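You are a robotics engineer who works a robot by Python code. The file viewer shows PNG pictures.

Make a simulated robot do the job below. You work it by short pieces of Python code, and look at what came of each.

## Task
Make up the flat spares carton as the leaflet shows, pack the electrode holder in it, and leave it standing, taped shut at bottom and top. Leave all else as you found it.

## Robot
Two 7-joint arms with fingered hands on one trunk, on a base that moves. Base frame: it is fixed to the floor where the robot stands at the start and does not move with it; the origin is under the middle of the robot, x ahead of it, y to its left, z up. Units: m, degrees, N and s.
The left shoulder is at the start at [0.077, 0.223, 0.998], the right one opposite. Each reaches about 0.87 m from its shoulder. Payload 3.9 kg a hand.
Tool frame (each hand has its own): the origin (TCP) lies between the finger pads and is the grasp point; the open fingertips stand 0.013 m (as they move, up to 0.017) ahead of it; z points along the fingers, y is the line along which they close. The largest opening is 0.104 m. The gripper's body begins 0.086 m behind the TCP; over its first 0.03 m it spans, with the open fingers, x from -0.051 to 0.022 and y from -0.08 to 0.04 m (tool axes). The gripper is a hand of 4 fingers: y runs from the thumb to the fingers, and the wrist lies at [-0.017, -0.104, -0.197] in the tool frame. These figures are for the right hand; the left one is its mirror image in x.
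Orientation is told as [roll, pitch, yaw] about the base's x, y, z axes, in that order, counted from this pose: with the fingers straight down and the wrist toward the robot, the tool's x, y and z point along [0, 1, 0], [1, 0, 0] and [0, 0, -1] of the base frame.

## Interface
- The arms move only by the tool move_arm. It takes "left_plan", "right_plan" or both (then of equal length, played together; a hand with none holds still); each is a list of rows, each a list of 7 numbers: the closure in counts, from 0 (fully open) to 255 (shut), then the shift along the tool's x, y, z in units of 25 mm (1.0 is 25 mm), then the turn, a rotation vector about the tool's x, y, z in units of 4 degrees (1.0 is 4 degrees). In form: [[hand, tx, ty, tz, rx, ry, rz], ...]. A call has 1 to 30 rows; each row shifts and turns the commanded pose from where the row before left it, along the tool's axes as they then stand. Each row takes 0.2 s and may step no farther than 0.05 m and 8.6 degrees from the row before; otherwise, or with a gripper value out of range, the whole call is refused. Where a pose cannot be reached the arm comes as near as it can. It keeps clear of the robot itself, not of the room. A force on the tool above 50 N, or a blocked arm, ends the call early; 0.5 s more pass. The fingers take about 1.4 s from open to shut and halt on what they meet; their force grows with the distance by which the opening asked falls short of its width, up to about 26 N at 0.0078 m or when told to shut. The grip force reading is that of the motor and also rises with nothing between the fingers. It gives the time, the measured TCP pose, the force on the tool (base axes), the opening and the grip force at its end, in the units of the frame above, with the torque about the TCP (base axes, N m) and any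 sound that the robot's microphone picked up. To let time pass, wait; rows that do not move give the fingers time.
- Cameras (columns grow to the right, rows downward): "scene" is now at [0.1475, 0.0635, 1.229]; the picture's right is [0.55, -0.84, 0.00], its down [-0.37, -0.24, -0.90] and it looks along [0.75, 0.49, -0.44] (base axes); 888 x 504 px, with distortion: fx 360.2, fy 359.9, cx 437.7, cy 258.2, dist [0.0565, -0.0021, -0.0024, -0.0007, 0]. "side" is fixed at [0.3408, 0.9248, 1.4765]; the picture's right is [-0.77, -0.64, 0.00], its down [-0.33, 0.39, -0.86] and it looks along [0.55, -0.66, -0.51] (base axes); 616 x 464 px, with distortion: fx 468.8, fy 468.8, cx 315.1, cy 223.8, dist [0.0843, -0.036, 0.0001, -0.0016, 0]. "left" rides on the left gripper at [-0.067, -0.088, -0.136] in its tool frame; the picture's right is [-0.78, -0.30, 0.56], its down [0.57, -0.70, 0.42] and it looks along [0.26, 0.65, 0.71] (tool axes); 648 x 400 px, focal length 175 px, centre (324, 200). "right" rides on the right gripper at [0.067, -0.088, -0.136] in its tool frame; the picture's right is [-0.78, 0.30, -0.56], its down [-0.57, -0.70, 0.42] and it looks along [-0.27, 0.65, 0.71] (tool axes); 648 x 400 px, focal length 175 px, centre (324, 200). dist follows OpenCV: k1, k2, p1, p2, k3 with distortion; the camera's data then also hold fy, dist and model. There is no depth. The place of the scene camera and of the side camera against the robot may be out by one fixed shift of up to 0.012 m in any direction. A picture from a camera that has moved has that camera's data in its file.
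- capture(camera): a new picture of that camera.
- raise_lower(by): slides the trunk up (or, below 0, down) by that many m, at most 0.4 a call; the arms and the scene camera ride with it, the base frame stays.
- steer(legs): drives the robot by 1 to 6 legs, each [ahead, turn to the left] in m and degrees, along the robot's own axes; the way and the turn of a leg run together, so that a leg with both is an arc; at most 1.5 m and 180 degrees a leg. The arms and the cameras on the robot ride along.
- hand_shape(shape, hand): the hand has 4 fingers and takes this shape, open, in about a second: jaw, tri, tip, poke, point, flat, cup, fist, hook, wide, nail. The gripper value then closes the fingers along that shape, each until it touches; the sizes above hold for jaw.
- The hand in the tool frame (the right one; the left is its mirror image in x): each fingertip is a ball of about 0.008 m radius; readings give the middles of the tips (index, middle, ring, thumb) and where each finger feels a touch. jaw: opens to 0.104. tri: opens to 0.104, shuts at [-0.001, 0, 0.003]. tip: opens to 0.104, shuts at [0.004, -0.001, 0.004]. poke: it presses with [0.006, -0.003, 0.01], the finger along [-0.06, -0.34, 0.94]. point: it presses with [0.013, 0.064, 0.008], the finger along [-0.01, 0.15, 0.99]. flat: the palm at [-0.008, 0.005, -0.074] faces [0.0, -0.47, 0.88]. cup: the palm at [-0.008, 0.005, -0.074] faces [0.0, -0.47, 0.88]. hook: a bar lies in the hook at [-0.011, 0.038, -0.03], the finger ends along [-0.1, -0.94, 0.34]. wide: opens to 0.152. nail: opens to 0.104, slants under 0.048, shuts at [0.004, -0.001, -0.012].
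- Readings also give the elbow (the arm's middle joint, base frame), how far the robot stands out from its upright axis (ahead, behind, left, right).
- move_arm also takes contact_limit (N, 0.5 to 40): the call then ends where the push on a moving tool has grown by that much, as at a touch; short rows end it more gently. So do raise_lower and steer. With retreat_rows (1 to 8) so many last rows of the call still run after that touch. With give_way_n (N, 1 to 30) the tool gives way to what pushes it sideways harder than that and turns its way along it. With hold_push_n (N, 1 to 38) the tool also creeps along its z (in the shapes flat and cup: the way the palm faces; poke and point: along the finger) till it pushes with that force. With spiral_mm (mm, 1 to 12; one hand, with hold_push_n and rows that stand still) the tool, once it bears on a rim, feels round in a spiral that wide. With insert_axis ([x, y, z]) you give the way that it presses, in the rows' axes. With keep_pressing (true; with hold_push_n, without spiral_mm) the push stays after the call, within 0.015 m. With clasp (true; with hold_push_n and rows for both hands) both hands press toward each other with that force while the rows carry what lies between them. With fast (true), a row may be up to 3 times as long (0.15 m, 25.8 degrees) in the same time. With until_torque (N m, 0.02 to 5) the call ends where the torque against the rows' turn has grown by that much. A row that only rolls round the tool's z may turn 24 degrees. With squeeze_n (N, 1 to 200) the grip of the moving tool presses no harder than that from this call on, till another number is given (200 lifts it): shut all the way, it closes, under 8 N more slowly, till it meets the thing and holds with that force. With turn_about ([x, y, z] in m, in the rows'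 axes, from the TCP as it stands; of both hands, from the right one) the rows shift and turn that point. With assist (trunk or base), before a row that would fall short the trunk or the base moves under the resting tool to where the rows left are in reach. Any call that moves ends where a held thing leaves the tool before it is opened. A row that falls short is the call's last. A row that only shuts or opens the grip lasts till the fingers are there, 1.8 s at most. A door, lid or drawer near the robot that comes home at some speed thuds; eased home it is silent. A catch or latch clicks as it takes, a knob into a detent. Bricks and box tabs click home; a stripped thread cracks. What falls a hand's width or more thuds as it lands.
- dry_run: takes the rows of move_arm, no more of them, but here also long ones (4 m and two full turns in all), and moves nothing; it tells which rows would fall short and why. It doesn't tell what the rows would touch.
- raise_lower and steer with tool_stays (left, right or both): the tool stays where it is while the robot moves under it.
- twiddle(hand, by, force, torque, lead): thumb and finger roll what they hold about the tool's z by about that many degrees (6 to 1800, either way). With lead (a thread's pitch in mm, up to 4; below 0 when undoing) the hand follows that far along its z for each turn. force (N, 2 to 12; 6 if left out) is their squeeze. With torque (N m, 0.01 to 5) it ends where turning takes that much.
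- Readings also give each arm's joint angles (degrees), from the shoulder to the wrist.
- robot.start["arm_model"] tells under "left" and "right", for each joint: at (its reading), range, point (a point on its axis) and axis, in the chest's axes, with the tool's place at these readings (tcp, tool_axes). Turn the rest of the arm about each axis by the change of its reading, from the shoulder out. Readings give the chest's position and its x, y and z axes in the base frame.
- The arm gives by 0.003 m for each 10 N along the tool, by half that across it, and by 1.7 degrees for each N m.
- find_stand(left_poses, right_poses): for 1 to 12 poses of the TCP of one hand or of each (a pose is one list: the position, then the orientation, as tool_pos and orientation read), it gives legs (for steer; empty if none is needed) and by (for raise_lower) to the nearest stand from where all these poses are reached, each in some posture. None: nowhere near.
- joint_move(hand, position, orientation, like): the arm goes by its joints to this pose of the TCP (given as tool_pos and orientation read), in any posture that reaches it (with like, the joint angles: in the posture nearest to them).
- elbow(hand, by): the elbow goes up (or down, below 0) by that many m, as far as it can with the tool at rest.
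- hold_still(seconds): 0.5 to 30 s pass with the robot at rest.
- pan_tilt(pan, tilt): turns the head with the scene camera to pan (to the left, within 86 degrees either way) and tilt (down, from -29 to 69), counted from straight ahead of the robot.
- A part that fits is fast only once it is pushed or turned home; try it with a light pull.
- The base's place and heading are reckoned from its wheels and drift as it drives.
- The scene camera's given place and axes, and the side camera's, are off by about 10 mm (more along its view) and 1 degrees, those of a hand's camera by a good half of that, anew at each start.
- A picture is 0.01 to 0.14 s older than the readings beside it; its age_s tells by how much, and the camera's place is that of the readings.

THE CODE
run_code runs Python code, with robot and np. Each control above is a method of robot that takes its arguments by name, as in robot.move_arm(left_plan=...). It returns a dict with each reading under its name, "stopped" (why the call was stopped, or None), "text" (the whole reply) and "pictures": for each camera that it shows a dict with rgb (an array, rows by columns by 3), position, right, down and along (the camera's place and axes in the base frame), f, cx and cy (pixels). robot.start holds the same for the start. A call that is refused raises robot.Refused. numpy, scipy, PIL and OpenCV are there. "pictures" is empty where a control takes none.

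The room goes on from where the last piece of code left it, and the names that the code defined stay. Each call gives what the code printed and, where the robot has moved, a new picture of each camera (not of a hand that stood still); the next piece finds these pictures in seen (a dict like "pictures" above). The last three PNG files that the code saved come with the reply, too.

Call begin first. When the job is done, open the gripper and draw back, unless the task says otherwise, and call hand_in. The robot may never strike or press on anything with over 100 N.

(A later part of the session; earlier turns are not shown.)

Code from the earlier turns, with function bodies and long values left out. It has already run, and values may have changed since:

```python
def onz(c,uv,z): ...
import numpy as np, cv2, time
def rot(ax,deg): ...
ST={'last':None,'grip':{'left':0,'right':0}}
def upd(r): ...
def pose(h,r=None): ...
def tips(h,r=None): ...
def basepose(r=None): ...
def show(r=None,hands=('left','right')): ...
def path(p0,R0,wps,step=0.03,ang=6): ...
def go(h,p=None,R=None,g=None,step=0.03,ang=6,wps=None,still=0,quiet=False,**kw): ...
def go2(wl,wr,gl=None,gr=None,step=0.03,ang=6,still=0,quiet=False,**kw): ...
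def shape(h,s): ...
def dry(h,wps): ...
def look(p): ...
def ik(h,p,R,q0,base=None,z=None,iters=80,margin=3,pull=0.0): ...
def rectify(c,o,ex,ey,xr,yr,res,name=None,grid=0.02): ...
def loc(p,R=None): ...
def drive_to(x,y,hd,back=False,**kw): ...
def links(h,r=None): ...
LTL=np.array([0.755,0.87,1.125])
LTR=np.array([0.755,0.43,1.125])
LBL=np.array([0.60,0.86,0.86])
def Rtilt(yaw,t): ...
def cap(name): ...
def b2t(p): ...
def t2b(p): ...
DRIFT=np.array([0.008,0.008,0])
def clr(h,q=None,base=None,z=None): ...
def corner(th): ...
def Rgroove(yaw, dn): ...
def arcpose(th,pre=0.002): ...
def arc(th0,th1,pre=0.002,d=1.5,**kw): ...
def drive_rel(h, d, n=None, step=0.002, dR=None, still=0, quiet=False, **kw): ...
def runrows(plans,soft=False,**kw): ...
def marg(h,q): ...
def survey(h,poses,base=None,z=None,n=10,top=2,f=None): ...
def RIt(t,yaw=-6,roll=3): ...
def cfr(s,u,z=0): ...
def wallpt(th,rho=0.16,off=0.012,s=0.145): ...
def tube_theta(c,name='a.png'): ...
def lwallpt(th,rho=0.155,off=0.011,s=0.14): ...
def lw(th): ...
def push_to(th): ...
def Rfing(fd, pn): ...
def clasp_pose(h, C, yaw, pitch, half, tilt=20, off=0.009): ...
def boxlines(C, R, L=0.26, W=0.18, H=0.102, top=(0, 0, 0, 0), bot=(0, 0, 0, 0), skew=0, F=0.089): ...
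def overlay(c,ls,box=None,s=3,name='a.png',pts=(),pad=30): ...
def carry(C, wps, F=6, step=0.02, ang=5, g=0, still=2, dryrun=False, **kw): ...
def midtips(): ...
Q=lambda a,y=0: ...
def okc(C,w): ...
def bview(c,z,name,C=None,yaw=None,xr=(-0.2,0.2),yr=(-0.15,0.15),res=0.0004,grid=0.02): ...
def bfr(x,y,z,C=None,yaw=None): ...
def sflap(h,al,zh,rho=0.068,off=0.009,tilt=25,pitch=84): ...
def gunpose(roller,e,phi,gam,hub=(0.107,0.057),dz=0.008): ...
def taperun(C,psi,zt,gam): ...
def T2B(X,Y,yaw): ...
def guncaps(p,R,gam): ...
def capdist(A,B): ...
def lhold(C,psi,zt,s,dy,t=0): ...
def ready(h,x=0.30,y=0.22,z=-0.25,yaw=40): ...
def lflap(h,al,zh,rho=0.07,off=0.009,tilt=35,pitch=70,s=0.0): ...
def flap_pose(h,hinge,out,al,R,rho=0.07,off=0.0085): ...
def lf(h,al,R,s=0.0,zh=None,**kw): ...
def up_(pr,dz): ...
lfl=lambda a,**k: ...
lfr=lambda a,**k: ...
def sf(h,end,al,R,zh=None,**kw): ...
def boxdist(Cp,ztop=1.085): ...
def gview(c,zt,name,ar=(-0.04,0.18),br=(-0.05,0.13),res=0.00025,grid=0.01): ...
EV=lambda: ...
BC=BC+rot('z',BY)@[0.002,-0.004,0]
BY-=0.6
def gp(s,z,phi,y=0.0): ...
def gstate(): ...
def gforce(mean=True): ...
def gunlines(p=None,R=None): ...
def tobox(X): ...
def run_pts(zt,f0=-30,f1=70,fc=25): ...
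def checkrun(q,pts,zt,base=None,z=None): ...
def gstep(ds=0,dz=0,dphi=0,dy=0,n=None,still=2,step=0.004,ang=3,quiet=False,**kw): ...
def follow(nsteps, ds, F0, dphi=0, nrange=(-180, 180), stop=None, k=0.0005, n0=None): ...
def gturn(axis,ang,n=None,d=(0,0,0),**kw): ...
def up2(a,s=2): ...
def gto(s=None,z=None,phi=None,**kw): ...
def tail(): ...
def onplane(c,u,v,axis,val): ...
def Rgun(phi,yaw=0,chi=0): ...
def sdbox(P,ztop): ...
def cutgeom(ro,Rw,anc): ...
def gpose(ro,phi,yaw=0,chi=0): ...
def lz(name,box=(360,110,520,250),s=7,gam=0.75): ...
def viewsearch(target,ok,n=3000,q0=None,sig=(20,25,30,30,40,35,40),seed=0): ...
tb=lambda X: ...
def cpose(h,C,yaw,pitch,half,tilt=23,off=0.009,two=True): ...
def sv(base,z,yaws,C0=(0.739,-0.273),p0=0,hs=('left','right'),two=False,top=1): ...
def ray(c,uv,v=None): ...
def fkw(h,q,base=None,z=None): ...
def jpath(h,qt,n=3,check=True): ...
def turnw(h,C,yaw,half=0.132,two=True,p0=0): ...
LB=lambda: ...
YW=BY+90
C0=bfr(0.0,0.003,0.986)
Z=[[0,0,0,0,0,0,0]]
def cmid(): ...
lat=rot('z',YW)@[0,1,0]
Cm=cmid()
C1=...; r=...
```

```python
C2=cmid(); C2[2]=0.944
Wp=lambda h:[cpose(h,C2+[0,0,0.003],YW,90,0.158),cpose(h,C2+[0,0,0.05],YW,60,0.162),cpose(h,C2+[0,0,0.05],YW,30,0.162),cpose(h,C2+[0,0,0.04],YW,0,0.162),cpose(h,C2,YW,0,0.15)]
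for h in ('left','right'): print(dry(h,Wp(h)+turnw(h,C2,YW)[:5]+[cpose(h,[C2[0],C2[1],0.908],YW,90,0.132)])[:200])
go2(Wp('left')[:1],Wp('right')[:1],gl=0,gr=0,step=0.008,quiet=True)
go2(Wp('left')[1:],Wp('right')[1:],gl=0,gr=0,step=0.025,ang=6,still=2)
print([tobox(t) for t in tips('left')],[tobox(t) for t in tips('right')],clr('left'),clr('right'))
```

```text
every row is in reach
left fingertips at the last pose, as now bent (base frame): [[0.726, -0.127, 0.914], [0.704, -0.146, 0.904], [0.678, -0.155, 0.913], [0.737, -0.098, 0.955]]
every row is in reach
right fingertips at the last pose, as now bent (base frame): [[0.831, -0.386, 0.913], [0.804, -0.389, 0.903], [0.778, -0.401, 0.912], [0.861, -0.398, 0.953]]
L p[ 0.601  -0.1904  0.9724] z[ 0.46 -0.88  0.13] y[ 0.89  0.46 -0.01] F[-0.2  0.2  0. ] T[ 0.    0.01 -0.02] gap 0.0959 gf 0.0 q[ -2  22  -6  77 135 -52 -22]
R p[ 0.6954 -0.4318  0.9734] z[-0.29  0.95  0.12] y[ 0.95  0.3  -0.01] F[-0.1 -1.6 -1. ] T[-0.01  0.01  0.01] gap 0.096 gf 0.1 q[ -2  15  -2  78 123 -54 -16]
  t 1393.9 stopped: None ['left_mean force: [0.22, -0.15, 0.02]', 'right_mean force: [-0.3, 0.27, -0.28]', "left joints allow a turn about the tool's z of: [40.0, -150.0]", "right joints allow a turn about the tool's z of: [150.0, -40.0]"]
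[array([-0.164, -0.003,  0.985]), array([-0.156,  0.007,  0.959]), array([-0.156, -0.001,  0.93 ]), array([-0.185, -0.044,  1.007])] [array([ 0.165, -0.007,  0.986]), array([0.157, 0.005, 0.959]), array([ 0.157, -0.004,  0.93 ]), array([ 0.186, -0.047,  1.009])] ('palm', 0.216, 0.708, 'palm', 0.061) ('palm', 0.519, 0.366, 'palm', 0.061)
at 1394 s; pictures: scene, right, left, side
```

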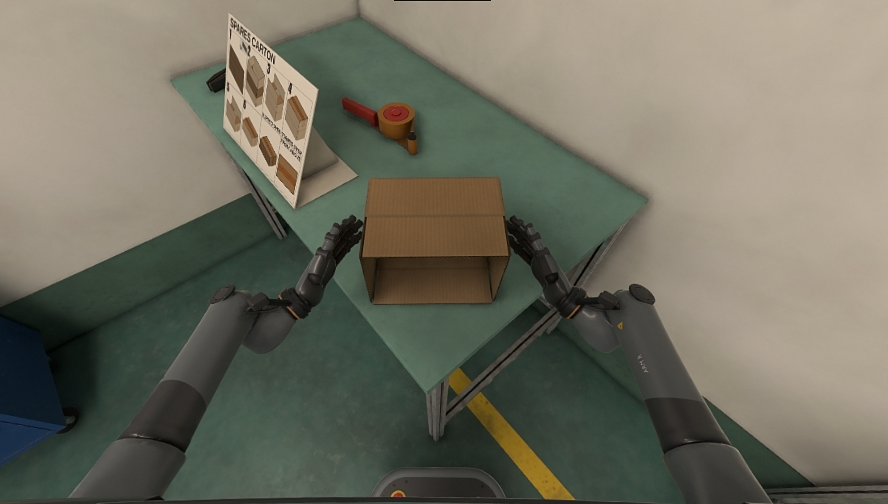

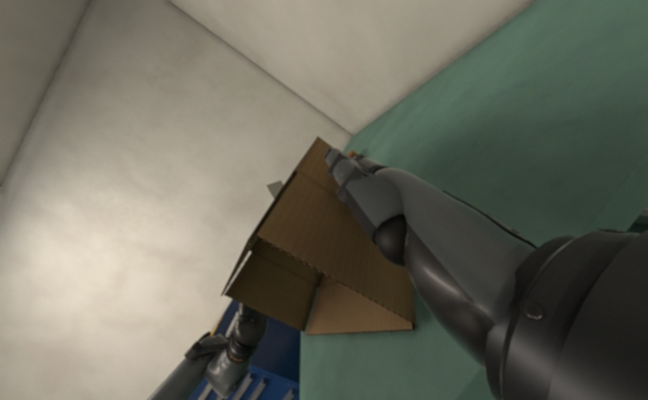

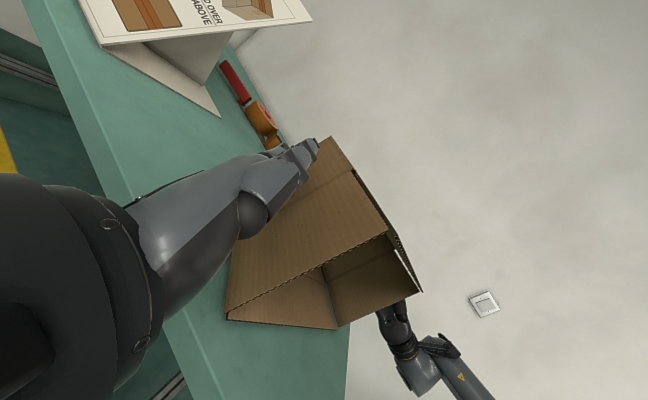

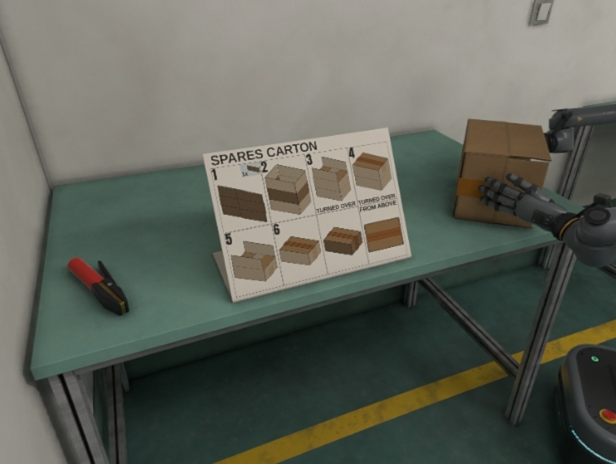

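```python
go2([cpose('left',C2,YW,0,0.133)],[cpose('right',C2,YW,0,0.133)],gl=0,gr=0,step=0.004,still=0,quiet=True)
r=upd(robot.move_arm(left_plan=Z*10,right_plan=Z*10,hold_push_n=6,clasp=True))
print(r.get('left_touch'),r.get('right_touch'),[tobox(t) for t in tips('left')[1:3]],[tobox(t) for t in tips('right')[1:3]])
Cm=cmid(); ok=okc(Cm,[(Cm+[0,0,0.05],np.eye(3)),(Cm+[0,0,0.05],rot(lat,45)),(Cm+[0,0,0.05],rot(lat,90)),(Cm+[0,0,-0.035],rot(lat,90))]); print(ok)
if ok==['ok','ok'] and r.get('left_touch') and r.get('right_touch'):
    r=carry(Cm,[(Cm+[0,0,0.05],np.eye(3)),(Cm+[0,0,0.05],rot(lat,45))],F=7,step=0.015,ang=4)
    if r.get('left_touch') and r.get('right_touch') and not r['stopped']:
        C1=cmid(); r=carry(C1,[(C1,rot(lat,45))],F=7,ang=4); print(cmid())
```

```text
[None, [0.012, 0.1047, -0.0146], [0.0392, 0.0964, -0.0193], None] [None, [-0.0121, 0.1059, -0.0146], [-0.0392, 0.0971, -0.0185], None] [array([-0.138,  0.007,  0.96 ]), array([-0.138, -0.001,  0.931])] [array([0.142, 0.01 , 0.958]), array([ 0.141, -0.   ,  0.929])]
['ok', 'ok']
L p[ 0.6527 -0.1894  1.0825] z[ 0.51 -0.86 -0.01] y[ 0.6   0.37 -0.71] F[-3.3  5.7 -1.1] T[0.45 0.21 0.27] gap 0.0959 gf 0.1 q[ 44  76 -70 112 136  -4  64]
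R p[ 0.7388 -0.3916  1.0823] z[-0.23  0.97 -0.01] y[ 0.69  0.16 -0.71] F[ 2.3 -4.8 -0.3] T[-0.45 -0.18 -0.33] gap 0.096 gf 0.0 q[ 11  50 -31 112  75 -30  98]
  t 1401.8 stopped: None ['left_mean force: [-2.46, 6.22, -0.66]', 'left_touch: [-, [0.0127, 0.1043, -0.0132], [0.0393, 0.0954, -0.018], -]', 'right_mean force: [2.76, -6.2, -0.69]', 'right_touch: [-, [-0.0124, 0.1052, -0.0137], [-0.0389, 0.0952, -0.0172], -]', "left joints allow a turn about the tool's z of: [150.0, -140.0]", "right joints allow a turn about the tool's z of: [130.0, -20.0]"]
L p[ 0.7246 -0.1626  1.0916] z[ 0.45 -0.88 -0.12] y[-0.05  0.11 -0.99] F[-2.2  7.3 -0.5] T[ 0.65  0.27 -0.17] gap 0.0959 gf 0.0 q[ 72  60 -86  79 142 -49 102]
R p[ 0.8083 -0.3624  1.0898] z[-0.29  0.95 -0.12] y[ 0.04 -0.11 -0.99] F[ 2.8 -7.4 -1.5] T[-0.63 -0.3   0.13] gap 0.096 gf 0.1 q[ 42  42 -35  80  96 -70 118]
  t 1405.4 stopped: None ['left_mean force: [-2.86, 6.35, -0.52]', 'left_touch: [-, [0.0113, 0.1054, -0.0138], [0.0387, 0.0957, -0.0183], -]', 'right_mean force: [2.92, -6.23, -1.07]', 'right_touch: [-, [-0.0126, 0.106, -0.014], [-0.0399, 0.0963, -0.0173], -]', "left joints allow a turn about the tool's z of: [150.0, -40.0]", "right joints allow a turn about the tool's z of: [40.0, -150.0]"]
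[ 0.7405 -0.2736  0.9924]
at 1406 s; pictures: scene, right, left, side
```

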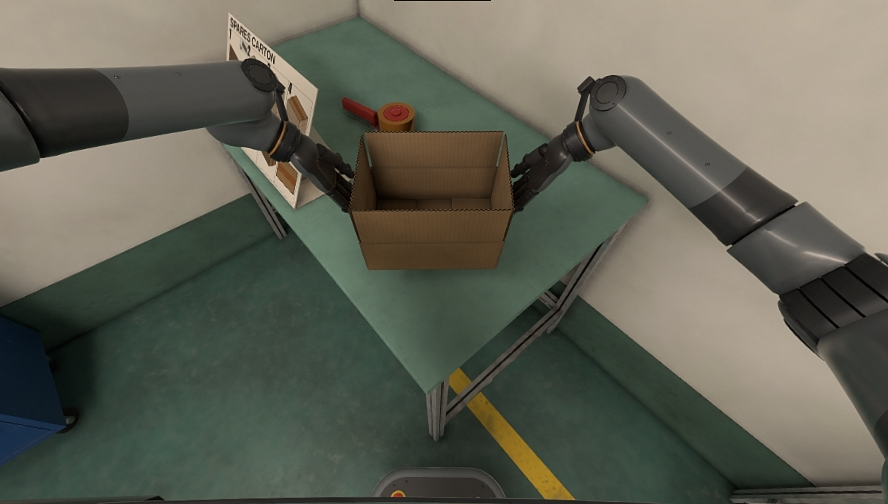

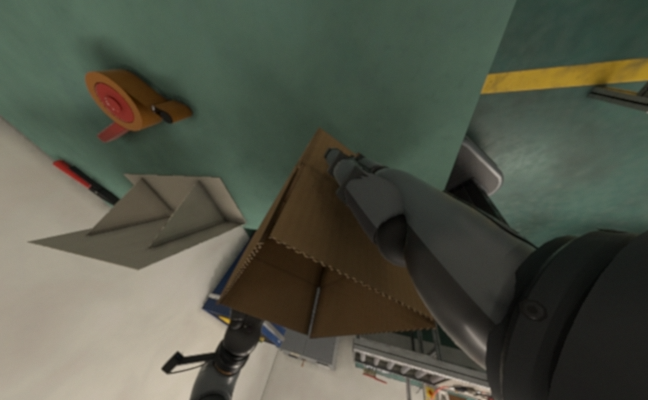

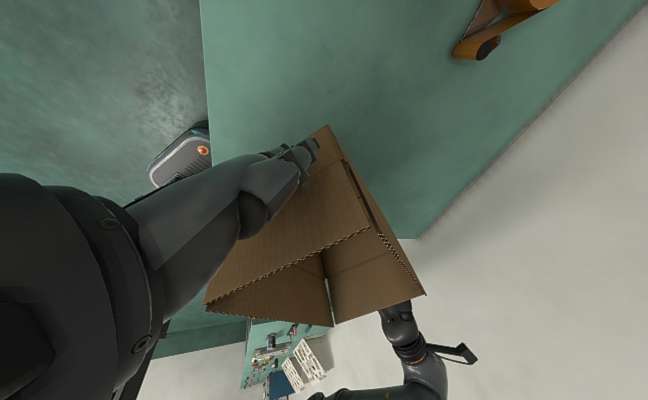

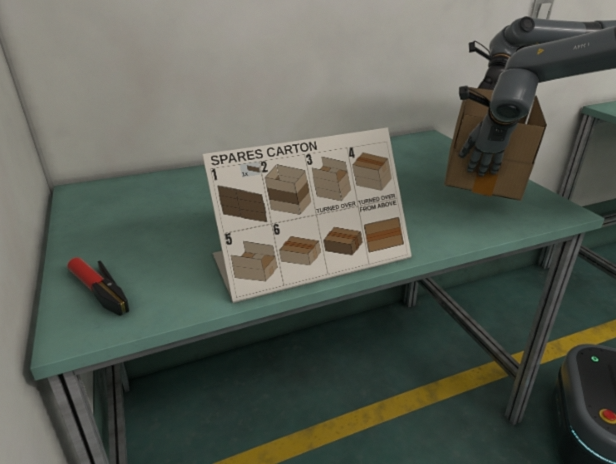

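```python
C1=cmid()
r=carry(C1,[(np.array([C1[0],C1[1],0.919]),np.eye(3))],F=7,step=0.012)
for i in range(7):
    fz=r['left_mean force'][2]+r['right_mean force'][2]; print(cmid(),fz)
    if fz>0.0: break
    C1=cmid(); r=carry(C1,[(C1+[0,0,-0.003],np.eye(3))],F=7,step=0.002,still=3)
C3=cmid(); print(C3,clr('left'))
go2([cpose('left',C3+[0,0,0.003],YW,90,0.16)],[cpose('right',C3+[0,0,0.003],YW,90,0.16)],gl=0,gr=0,step=0.008,quiet=True)
go2([cpose('left',C3+[0,0,0.08],YW,85,0.165),cpose('left',C3+[0,0,0.2],YW,70,0.17)],[cpose('right',C3+[0,0,0.08],YW,85,0.165),cpose('right',C3+[0,0,0.2],YW,70,0.17)],gl=0,gr=0,step=0.025,still=2)
LU=lambda top=(0,0,0,0):boxlines([BC[0],BC[1],0.851+0.004+0.051],rot('z',BY),L=0.264,W=0.184,top=top,bot=None)
for nm,fn in (('left','/tmp/b.png'),('right','/tmp/c.png')):
    overlay(cap(nm),LU(),s=4,name=fn)
```

```text
L p[ 0.7243 -0.1619  1.0192] z[ 0.45 -0.88 -0.12] y[-0.05  0.11 -0.99] F[-3.   6.6 -0.6] T[ 0.68  0.26 -0.21] gap 0.0959 gf 0.0 q[ 64  52 -83  69 140 -48  95]
R p[ 0.8071 -0.3639  1.017 ] z[-0.29  0.95 -0.12] y[ 0.04 -0.11 -0.99] F[ 3.  -7.6 -1.4] T[-0.64 -0.32  0.1 ] gap 0.096 gf 0.1 q[ 40  37 -37  70  95 -67 110]
  t 1407.7 stopped: None ['left_mean force: [-3.26, 6.58, -1.02]', 'left_touch: [-, [0.0123, 0.105, -0.0135], [0.0386, 0.0968, -0.0187], -]', 'right_mean force: [3.12, -6.38, -1.07]', 'right_touch: [-, [-0.0124, 0.1045, -0.0125], -, -]', "left joints allow a turn about the tool's z of: [130.0, -30.0]", "right joints allow a turn about the tool's z of: [30.0, -120.0]"]
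[ 0.7404 -0.2731  0.9201] -2.09
L p[ 0.7246 -0.1626  1.0165] z[ 0.45 -0.88 -0.12] y[-0.05  0.11 -0.99] F[-3.2  6.4 -0.3] T[ 0.58  0.25 -0.23] gap 0.0959 gf 0.1 q[ 64  52 -83  68 140 -49  95]
R p[ 0.8069 -0.3642  1.0155] z[-0.29  0.95 -0.12] y[ 0.04 -0.11 -0.99] F[ 2.8 -6.   0.4] T[-0.63 -0.27  0.08] gap 0.096 gf 0.0 q[ 40  36 -37  70  95 -67 109]
  t 1409.2 stopped: None ['left_mean force: [-2.9, 6.18, -0.33]', 'left_touch: [-, [0.0122, 0.1051, -0.013], [0.0391, 0.0949, -0.0188], -]', 'right_mean force: [2.95, -6.7, -0.49]', 'right_touch: [-, [-0.0113, 0.1043, -0.0137], [-0.0396, 0.0967, -0.0179], -]', "left joints allow a turn about the tool's z of: [130.0, -30.0]", "right joints allow a turn about the tool's z of: [30.0, -120.0]"]
[ 0.7401 -0.2745  0.918 ] -0.8200000000000001
L p[ 0.7258 -0.1626  1.0133] z[ 0.45 -0.88 -0.12] y[-0.05  0.1  -0.99] F[-3.4  7.  -0.5] T[ 0.6   0.31 -0.21] gap 0.0959 gf 0.0 q[ 63  52 -83  67 140 -49  95]
R p[ 0.8067 -0.3644  1.0104] z[-0.28  0.95 -0.12] y[ 0.04 -0.11 -0.99] F[ 4.1 -6.3 -0.2] T[-0.66 -0.37  0.12] gap 0.096 gf 0.1 q[ 40  36 -37  69  94 -67 109]
  t 1410.7 stopped: None ['left_mean force: [-3.03, 6.28, -0.48]', 'left_touch: [-, [0.0118, 0.1052, -0.0144], [0.0396, 0.0956, -0.0182], -]', 'right_mean force: [3.42, -6.26, -0.51]', 'right_touch: [-, [-0.0123, 0.1053, -0.0135], -, -]', "left joints allow a turn about the tool's z of: [120.0, -30.0]", "right joints allow a turn about the tool's z of: [30.0, -120.0]"]
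[ 0.7409 -0.2741  0.9132] -0.99
L p[ 0.7256 -0.1614  1.0098] z[ 0.45 -0.88 -0.12] y[-0.05  0.11 -0.99] F[-2.9  7.2 -0.4] T[ 0.65  0.3  -0.19] gap 0.0959 gf 0.1 q[ 63  51 -82  67 140 -49  94]
R p[ 0.8076 -0.3634  1.0089] z[-0.29  0.95 -0.12] y[ 0.04 -0.11 -0.99] F[ 3.9 -6.1  0.8] T[-0.67 -0.31  0.08] gap 0.096 gf 0.0 q[ 40  36 -38  68  94 -67 108]
  t 1412.2 stopped: None ['left_mean force: [-2.93, 6.42, 0.23]', 'left_touch: [-, [0.0119, 0.1046, -0.0129], [0.0389, 0.0957, -0.0189], -]', 'right_mean force: [2.92, -6.51, 0.53]', 'right_touch: [-, [-0.0119, 0.1051, -0.0142], -, -]', "left joints allow a turn about the tool's z of: [120.0, -30.0]", "right joints allow a turn about the tool's z of: [30.0, -120.0]"]
[ 0.7412 -0.2734  0.9111] 0.76
[ 0.7412 -0.2734  0.9111] ('cam', 0.103, 0.639, 'palm', 0.103)
L p[ 0.6773 -0.1354  1.2139] z[ 0.51 -0.86 -0.04] y[ 0.28  0.2  -0.94] F[-0.2  1.1 -1.2] T[-0.01 -0.04 -0.02] gap 0.0959 gf 0.0 q[ 66  85 -73 107 138 -36  98]
R p[ 0.7904 -0.4152  1.2142] z[-0.24  0.97 -0.04] y[ 0.34  0.04 -0.94] F[ 0.5  0.2 -0.1] T[ 0.   -0.02  0.03] gap 0.096 gf 0.0 q[ 28  57 -21 107  96 -62 118]
  t 1416.5 stopped: None ['left_mean force: [-0.01, 0.02, 0.37]', 'right_mean force: [-0.21, -0.19, 0.19]', "left joints allow a turn about the tool's z of: [200.0, -100.0]", "right joints allow a turn about the tool's z of: [100.0, -190.0]"]
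at 1417 s; pictures: scene, right, left, side, b.png, c.png
```

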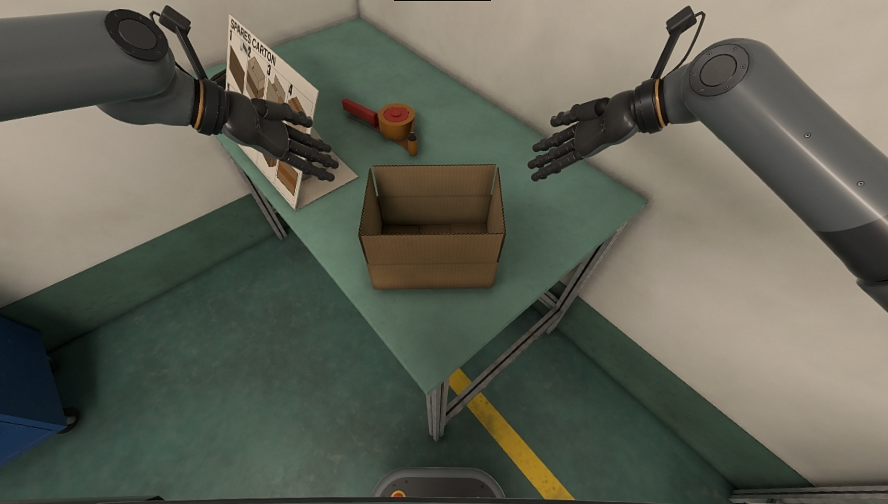

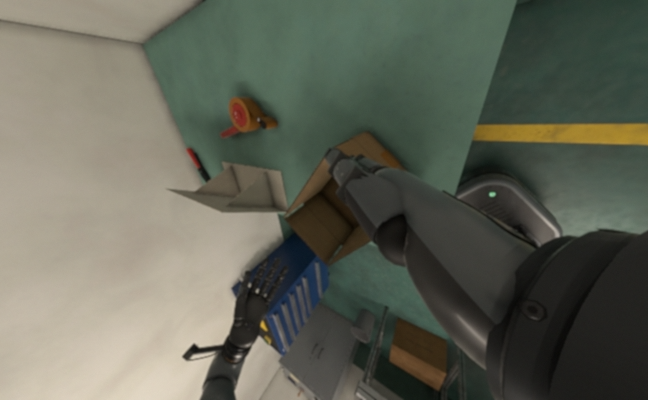

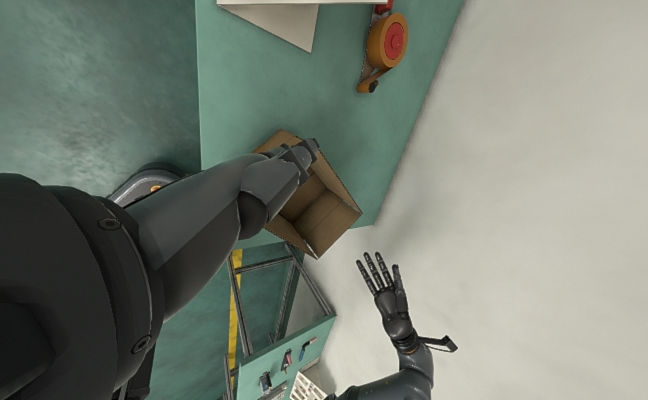

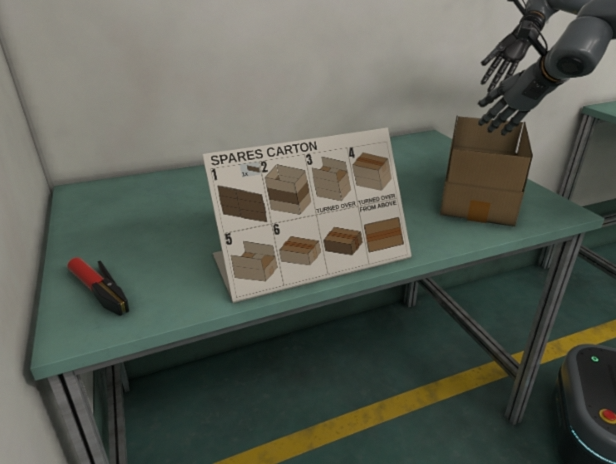

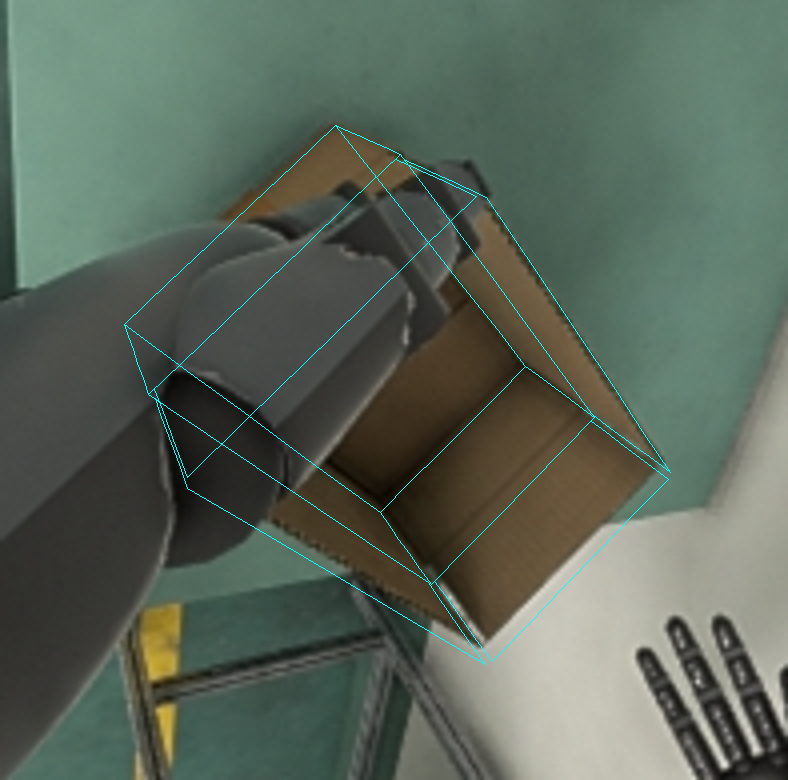

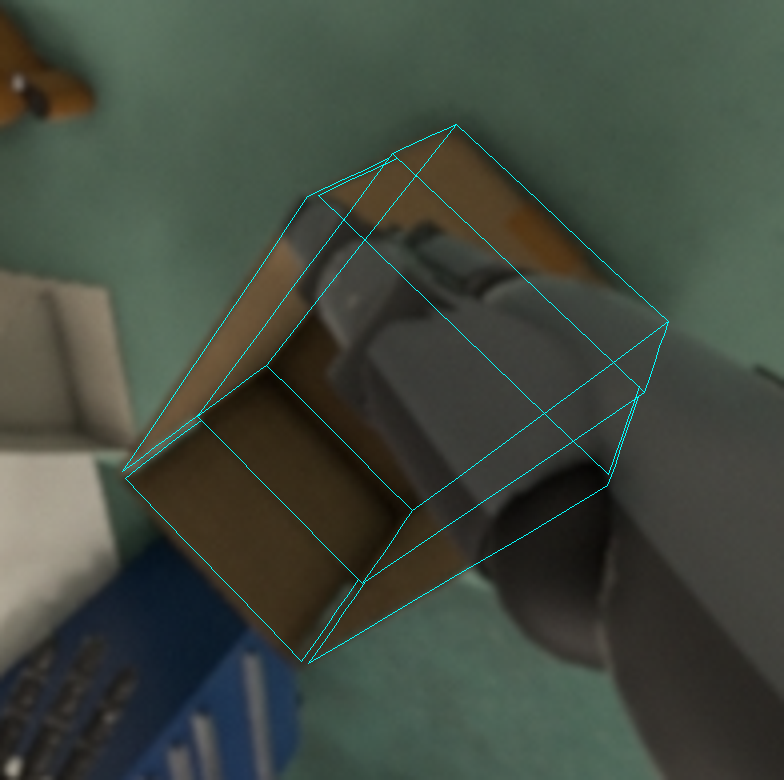

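```python
c=cap('scene'); print('cabinet',[b2t(onz(c,uv,0.0)).round(2) for uv in ((68,428),)])
HM=t2b(np.array([0.755,1.09,0.873])); print(HM,DRIFT)
import itertools,time as _t
t0_=_t.time(); res=[]
for h,ydir in (('left',113),('left',-67),('right',113)):
    Rh=Rtilt(ydir-28,15)
    for X,Y,hd in ((0.30,0.55,20),(0.30,0.75,0),(0.30,0.70,30),(0.30,0.60,50),(0.35,0.5,3),(0.30,0.55,75)):
        o=survey(h,[(HM+[0,0,0.15],Rh),(HM,Rh),(HM+[0,0,0.33],Rh)],base=T2B(X,Y,hd),z=1.42,n=6,top=1)
        if o and o[0][0]>4:
            q=np.array(o[0][1],float); q,e,_=ik(h,HM,Rh,q,T2B(X,Y,hd),1.42)
            print(h,ydir,(X,Y,hd),o[0][0],q.round().astype(int),clr(h,q,T2B(X,Y,hd),1.42))
print(_t.time()-t0_)
```

```text
cabinet [array([-0.38,  0.88, -0.  ])]
[1.1783 0.608  0.873 ] [0.008 0.008 0.   ]
left 113 (0.3, 0.55, 20) 30 [  61   38 -107   53   79  -56  134] ('fore', 0.078, 0.027, 'palm', 0.058)
left 113 (0.3, 0.75, 0) 21 [  57   58 -100   75 -105   62  -28] ('wrist', 0.133, -0.034, 'palm', 0.058)
left 113 (0.3, 0.7, 30) 20 [  64   16  -95   33 -107   67  -56] ('wrist', 0.133, 0.027, 'palm', 0.058)
left 113 (0.35, 0.5, 3) 34 [ 12  61 -43  73  47 -67 127] ('fore', 0.076, 0.027, 'palm', 0.058)
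left -67 (0.3, 0.75, 0) 21 [ 37  69 -78  92  91 -32 -46] ('fore', 0.182, -0.081, 'palm', 0.058)
left -67 (0.3, 0.7, 30) 18 [  59   17 -105   20  -39   53   76] ('palm', 0.188, -0.036, 'palm', 0.058)
left -67 (0.35, 0.5, 3) 34 [  32   62  -62   43  122  -58 -104] ('fore', 0.167, 0.009, 'palm', 0.058)
right 113 (0.3, 0.55, 75) 36 [ 45  30 -50  38  74 -47 -35] ('fore', 0.023, 0.017, 'palm', 0.058)
5.685558080673218
at 1417 s; pictures: none, as the robot has not moved
```

```python
upd(robot.raise_lower(by=0.08))
r=upd(robot.steer(legs=[[-0.28,0]])); HD=basepose()[2]
shape('left','jaw')
pL=(loc([0.50,0.28,-0.22]),Rtilt(HD+30,-5)); pR=(loc([0.45,-0.30,-0.20]),Rtilt(HD+30,-30))
print(dry('left',[pL])[:150]); print(dry('right',[pR])[:150])
go2([pL],[pR],gl=0,gr=0,step=0.04,ang=8,still=1)
print(links('left'),links('right'),basepose())
```

```text
every row is in reach
left fingertips at the last pose, as now bent (base frame): [[0.321, -0.136, 1.244], [0.303, -0.121, 1.242], [0.285, -0.105, 1.2
every row is in reach
right fingertips at the last pose, as now bent (base frame): [[0.467, -0.669, 1.329], [0.496, -0.677, 1.331], [0.512, -0.701, 1.
L p[ 0.2731 -0.1748  1.2398] z[ 0.05  0.07 -1.  ] y[0.63 0.77 0.09] F[ 0.3 -0.2  0.4] T[ 0.05 -0.01 -0.01] gap 0.0999 gf 0.0 q[ 74  95 -93 142  37 -75 109]
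R p[ 0.4356 -0.7325  1.2617] z[ 0.32  0.39 -0.86] y[0.54 0.67 0.5 ] F[ 0.6 -0.6 -0.3] T[-0.01 -0.02  0.02] gap 0.096 gf 0.1 q[-49  71  29 142  78 -18  -7]
  t 1426.5 stopped: None ["left joints allow a turn about the tool's z of: [260.0, -70.0]", "right joints allow a turn about the tool's z of: [0.0, 0.0]"]
[[-0.0873 -0.3798  1.4764]
 [-0.1053 -0.0953  1.5328]
 [ 0.1855 -0.2612  1.4282]
 [ 0.2085 -0.2325  1.3873]] [[ 0.0382 -0.8027  1.469 ]
 [ 0.0409 -1.0897  1.4225]
 [ 0.3302 -0.8928  1.3793]
 [ 0.362  -0.8532  1.3581]] [-0.0921 -0.616  21.1   ]
at 1427 s; pictures: scene, right, left, side
```

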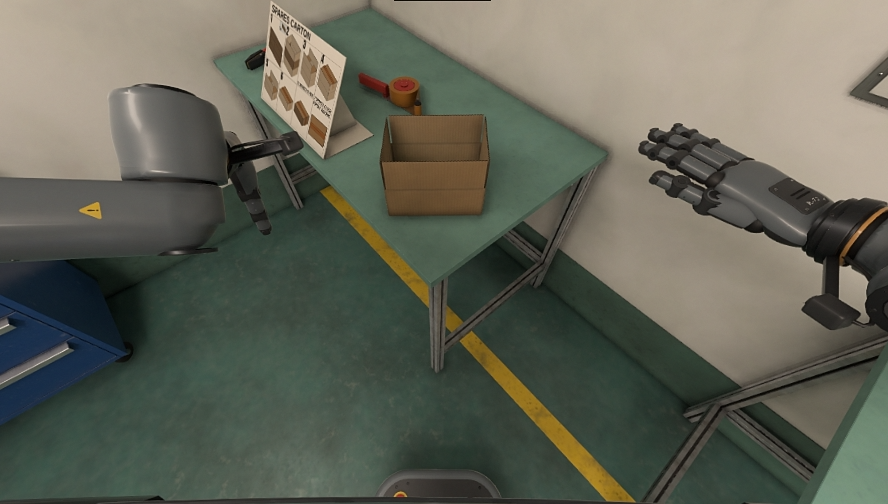

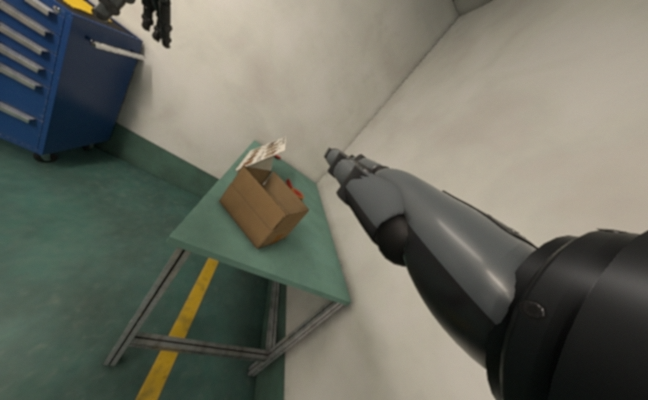

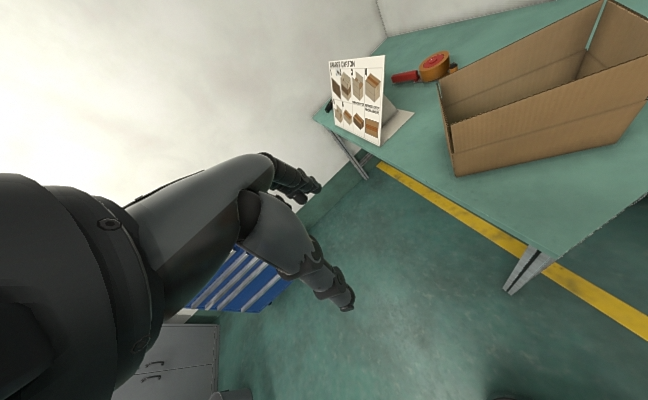

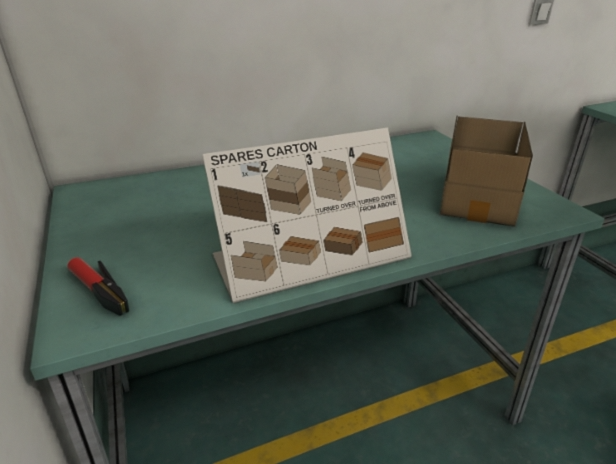

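```python
drive_to(*T2B(0.22,0.45,25))
print(b2t(np.array([*basepose()[:2],0])),clr('left'),clr('right'))
look(HM); c=cap('scene')
ls=[(t2b(LTL-DRIFT),t2b(LTR-DRIFT)),(t2b(LTL-DRIFT),t2b(LBL-DRIFT)),(t2b(np.array([0.58,1.2,0.851])),t2b(np.array([1.3,1.2,0.851]))),(t2b(np.array([0.58,1.2,0.851])),t2b(np.array([0.58,0.6,0.851]))),(t2b(np.array([0.66,1.05,0.87])),t2b(np.array([0.85,1.13,0.87])))]
overlay(c,ls,s=3,name='/tmp/a.png')
```

```text
[[0, 40.230193485395546], [1.0372049215057932, 0], [0, -64.33019348539554]] [ 0.4048  0.2969 -3.7   ] None []
[0.218  0.4522 0.    ] ('palm', 0.246, 0.166, 'palm', 0.439) ('palm', 0.201, 0.523, 'palm', 0.45)
at 1438 s; pictures: scene, right, left, side, a.png
```

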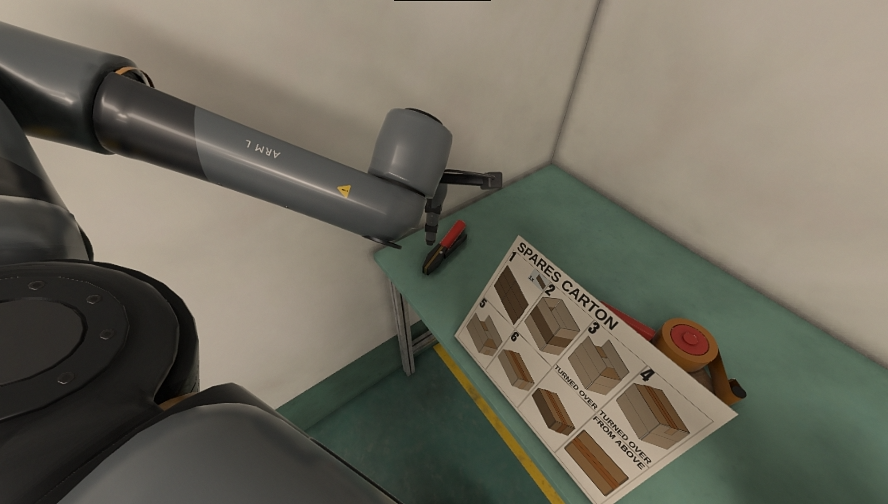

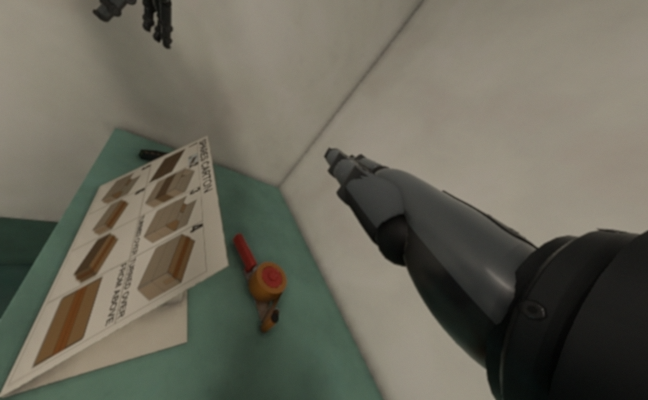

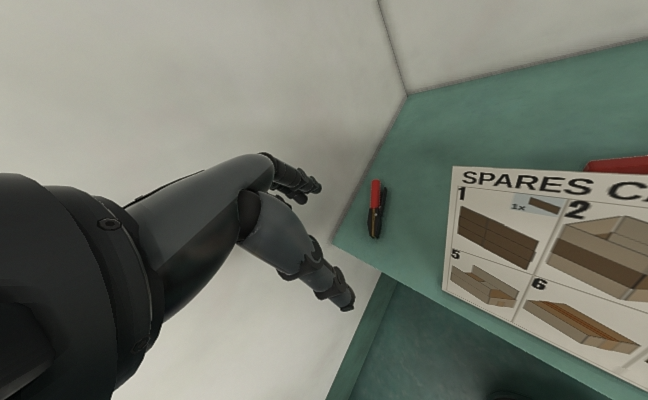

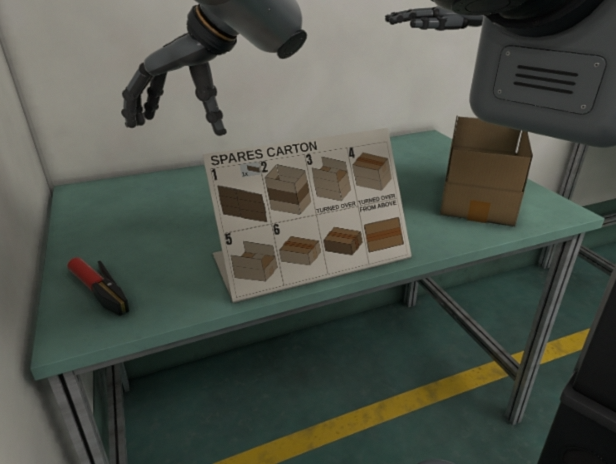

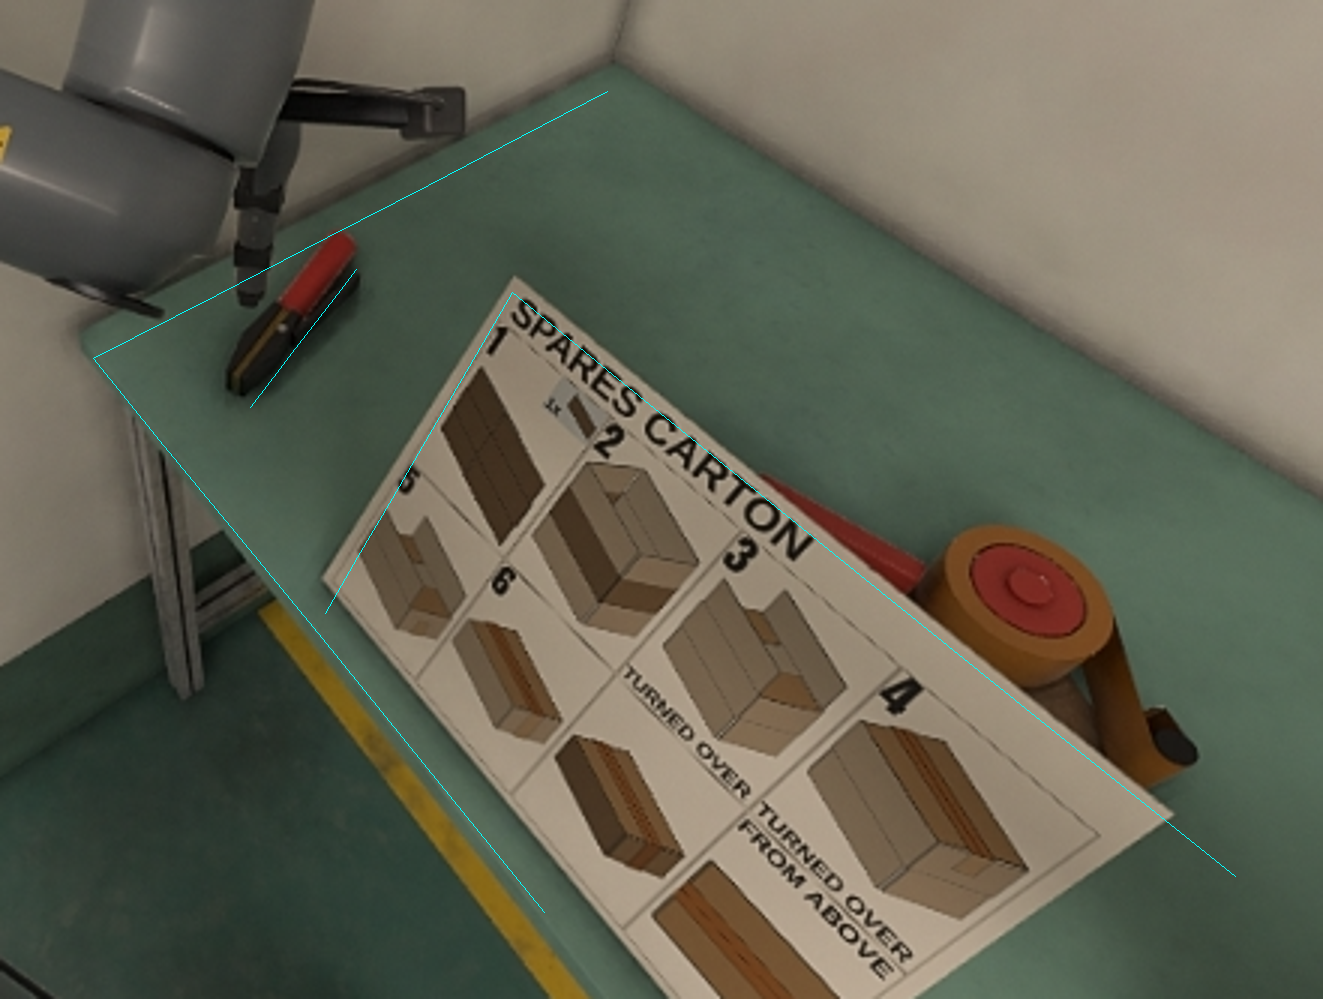

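```python
r=upd(robot.steer(legs=[[0.16,0],[0,-10]])); print(b2t(np.array([*basepose()[:2],0])),basepose()[2]+28,r['stopped'])
Rh=Rtilt(113-28,5); p1=t2b(np.array([0.70,1.03,1.18]))
print(dry('left',[(p1,Rh)])[:150])
q=np.array(ST['last']['left_joint angles']); p0,R0_=pose('left')
for p_,R_ in path(p0,R0_,[(p1,Rh),(HM+[0,0,0.15],Rh),(HM,Rh)],step=0.08,ang=20):
    q,e,_=ik('left',p_,R_,q); print(b2t(p_).round(2),q.round(0),round(float(e),3),clr('left',q))
```

```text
[0.3643 0.5213 0.    ] 13.8 None
every row is in reach
left fingertips at the last pose, as now bent (base frame): [[1.118, 0.638, 1.171], [1.096, 0.641, 1.17], [1.072, 0.643, 1.173],
[0.76 0.94 1.23] [ 72.  95. -92. 141.  42. -82. 121.] 0.0 ('palm', 0.176, 0.097, 'palm', 0.423)
[0.74 0.97 1.21] [ 71.  95. -91. 138.  50. -87. 132.] 0.0 ('palm', 0.176, 0.097, 'palm', 0.406)
[0.72 1.   1.2 ] [ 70.  95. -91. 134.  59. -89. 142.] 0.0 ('palm', 0.178, 0.096, 'palm', 0.39)
[0.7  1.03 1.18] [ 69.  96. -91. 128.  68. -90. 151.] 0.0 ('palm', 0.185, 0.096, 'palm', 0.373)
[0.72 1.05 1.13] [ 65.  89. -94. 119.  64. -85. 150.] 0.0 ('palm', 0.155, 0.079, 'palm', 0.321)
[0.74 1.07 1.08] [ 62.  81. -96. 107.  62. -79. 149.] 0.0 ('fore', 0.116, 0.059, 'palm', 0.268)
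[0.76 1.09 1.02] [ 59.  73. -97.  94.  61. -74. 147.] 0.0 ('fore', 0.083, 0.039, 'palm', 0.216)
[0.76 1.09 0.95] [ 53.  62. -99.  81.  59. -67. 149.] 0.0 ('fore', 0.052, 0.039, 'palm', 0.141)
[0.76 1.09 0.87] [  48.   49. -101.   62.   59.  -60.  147.] 0.0 ('fore', 0.054, 0.039, 'palm', 0.066)
at 1441 s; pictures: scene, right, left, side
```

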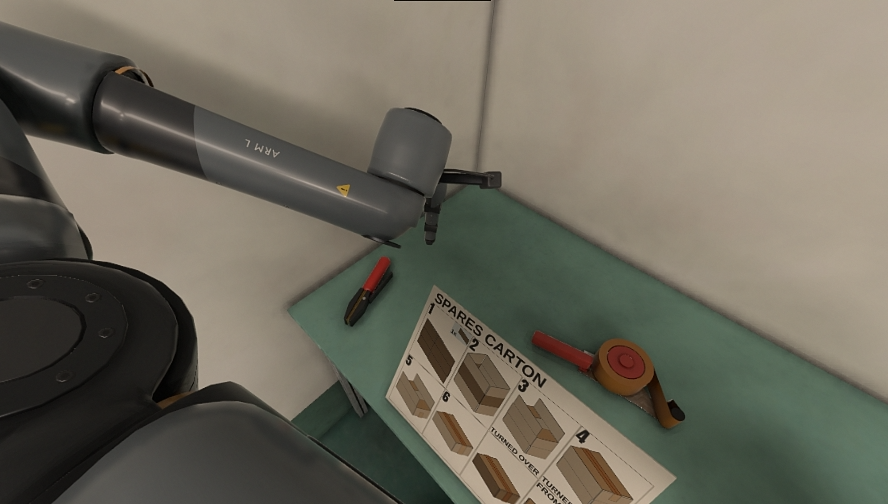

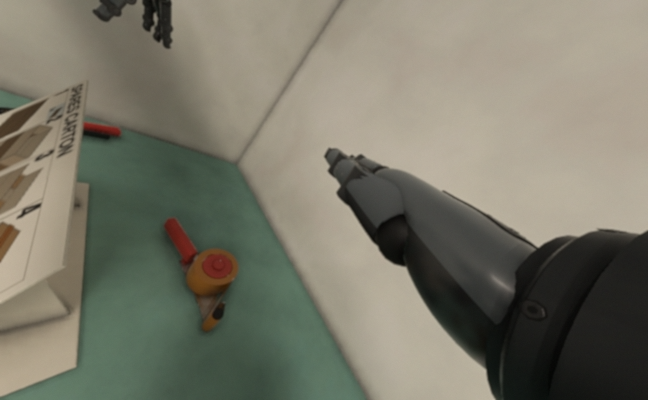

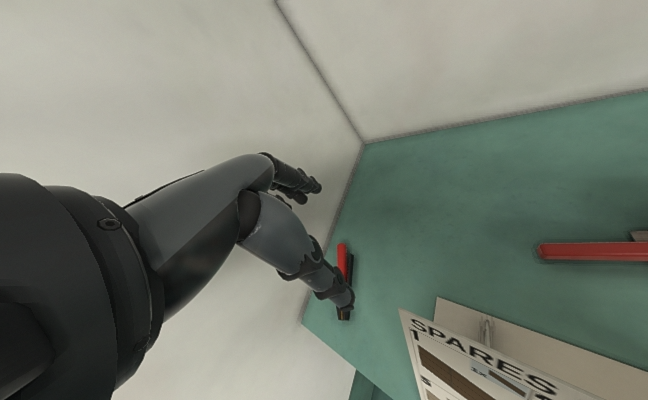

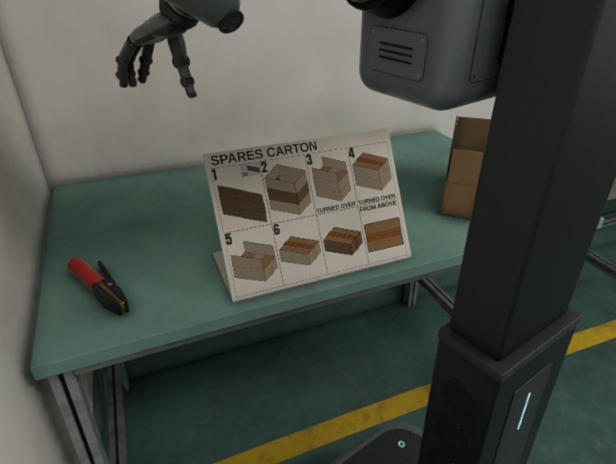

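```python
Rh=Rtilt(113-28,12)
go('left',t2b(np.array([0.68,1.04,1.17])),Rh,g=0,quiet=True); print(clr('left'),np.round(ST['last']['left_joint angles']))
go('left',t2b(np.array([0.64,1.05,1.03])),Rh,g=0,still=2,quiet=True); print(clr('left'),np.round(ST['last']['left_joint angles']))
HA=cap('left')
go('left',t2b(np.array([0.64,1.05,0.95])),Rh,g=0,still=2,quiet=True); print(clr('left'),np.round(ST['last']['left_joint angles']))
HB=cap('left')
ah=np.radians(23-28); eh=np.array([np.cos(ah),np.sin(ah),0]); nh=np.array([-np.sin(ah),np.cos(ah),0])
rectify(HA,[HM[0],HM[1],0.868],eh,nh,(-0.16,0.16),(-0.08,0.14),0.0003,'/tmp/a.png',grid=0.02)
rectify(HB,[HM[0],HM[1],0.868],eh,nh,(-0.16,0.16),(-0.08,0.14),0.0003,'/tmp/b.png',grid=0.02)
```

```text
('palm', 0.203, 0.077, 'palm', 0.359) [ 66. 103. -90. 129.  70. -80. 145.]
('cam', 0.148, 0.068, 'palm', 0.22) [  53.   93. -100.  120.   54.  -65.  155.]
('wrist', 0.116, 0.068, 'palm', 0.137) [  51.   80. -107.  107.   49.  -58.  161.]
at 1447 s; pictures: scene, left, side, a.png, b.png
```

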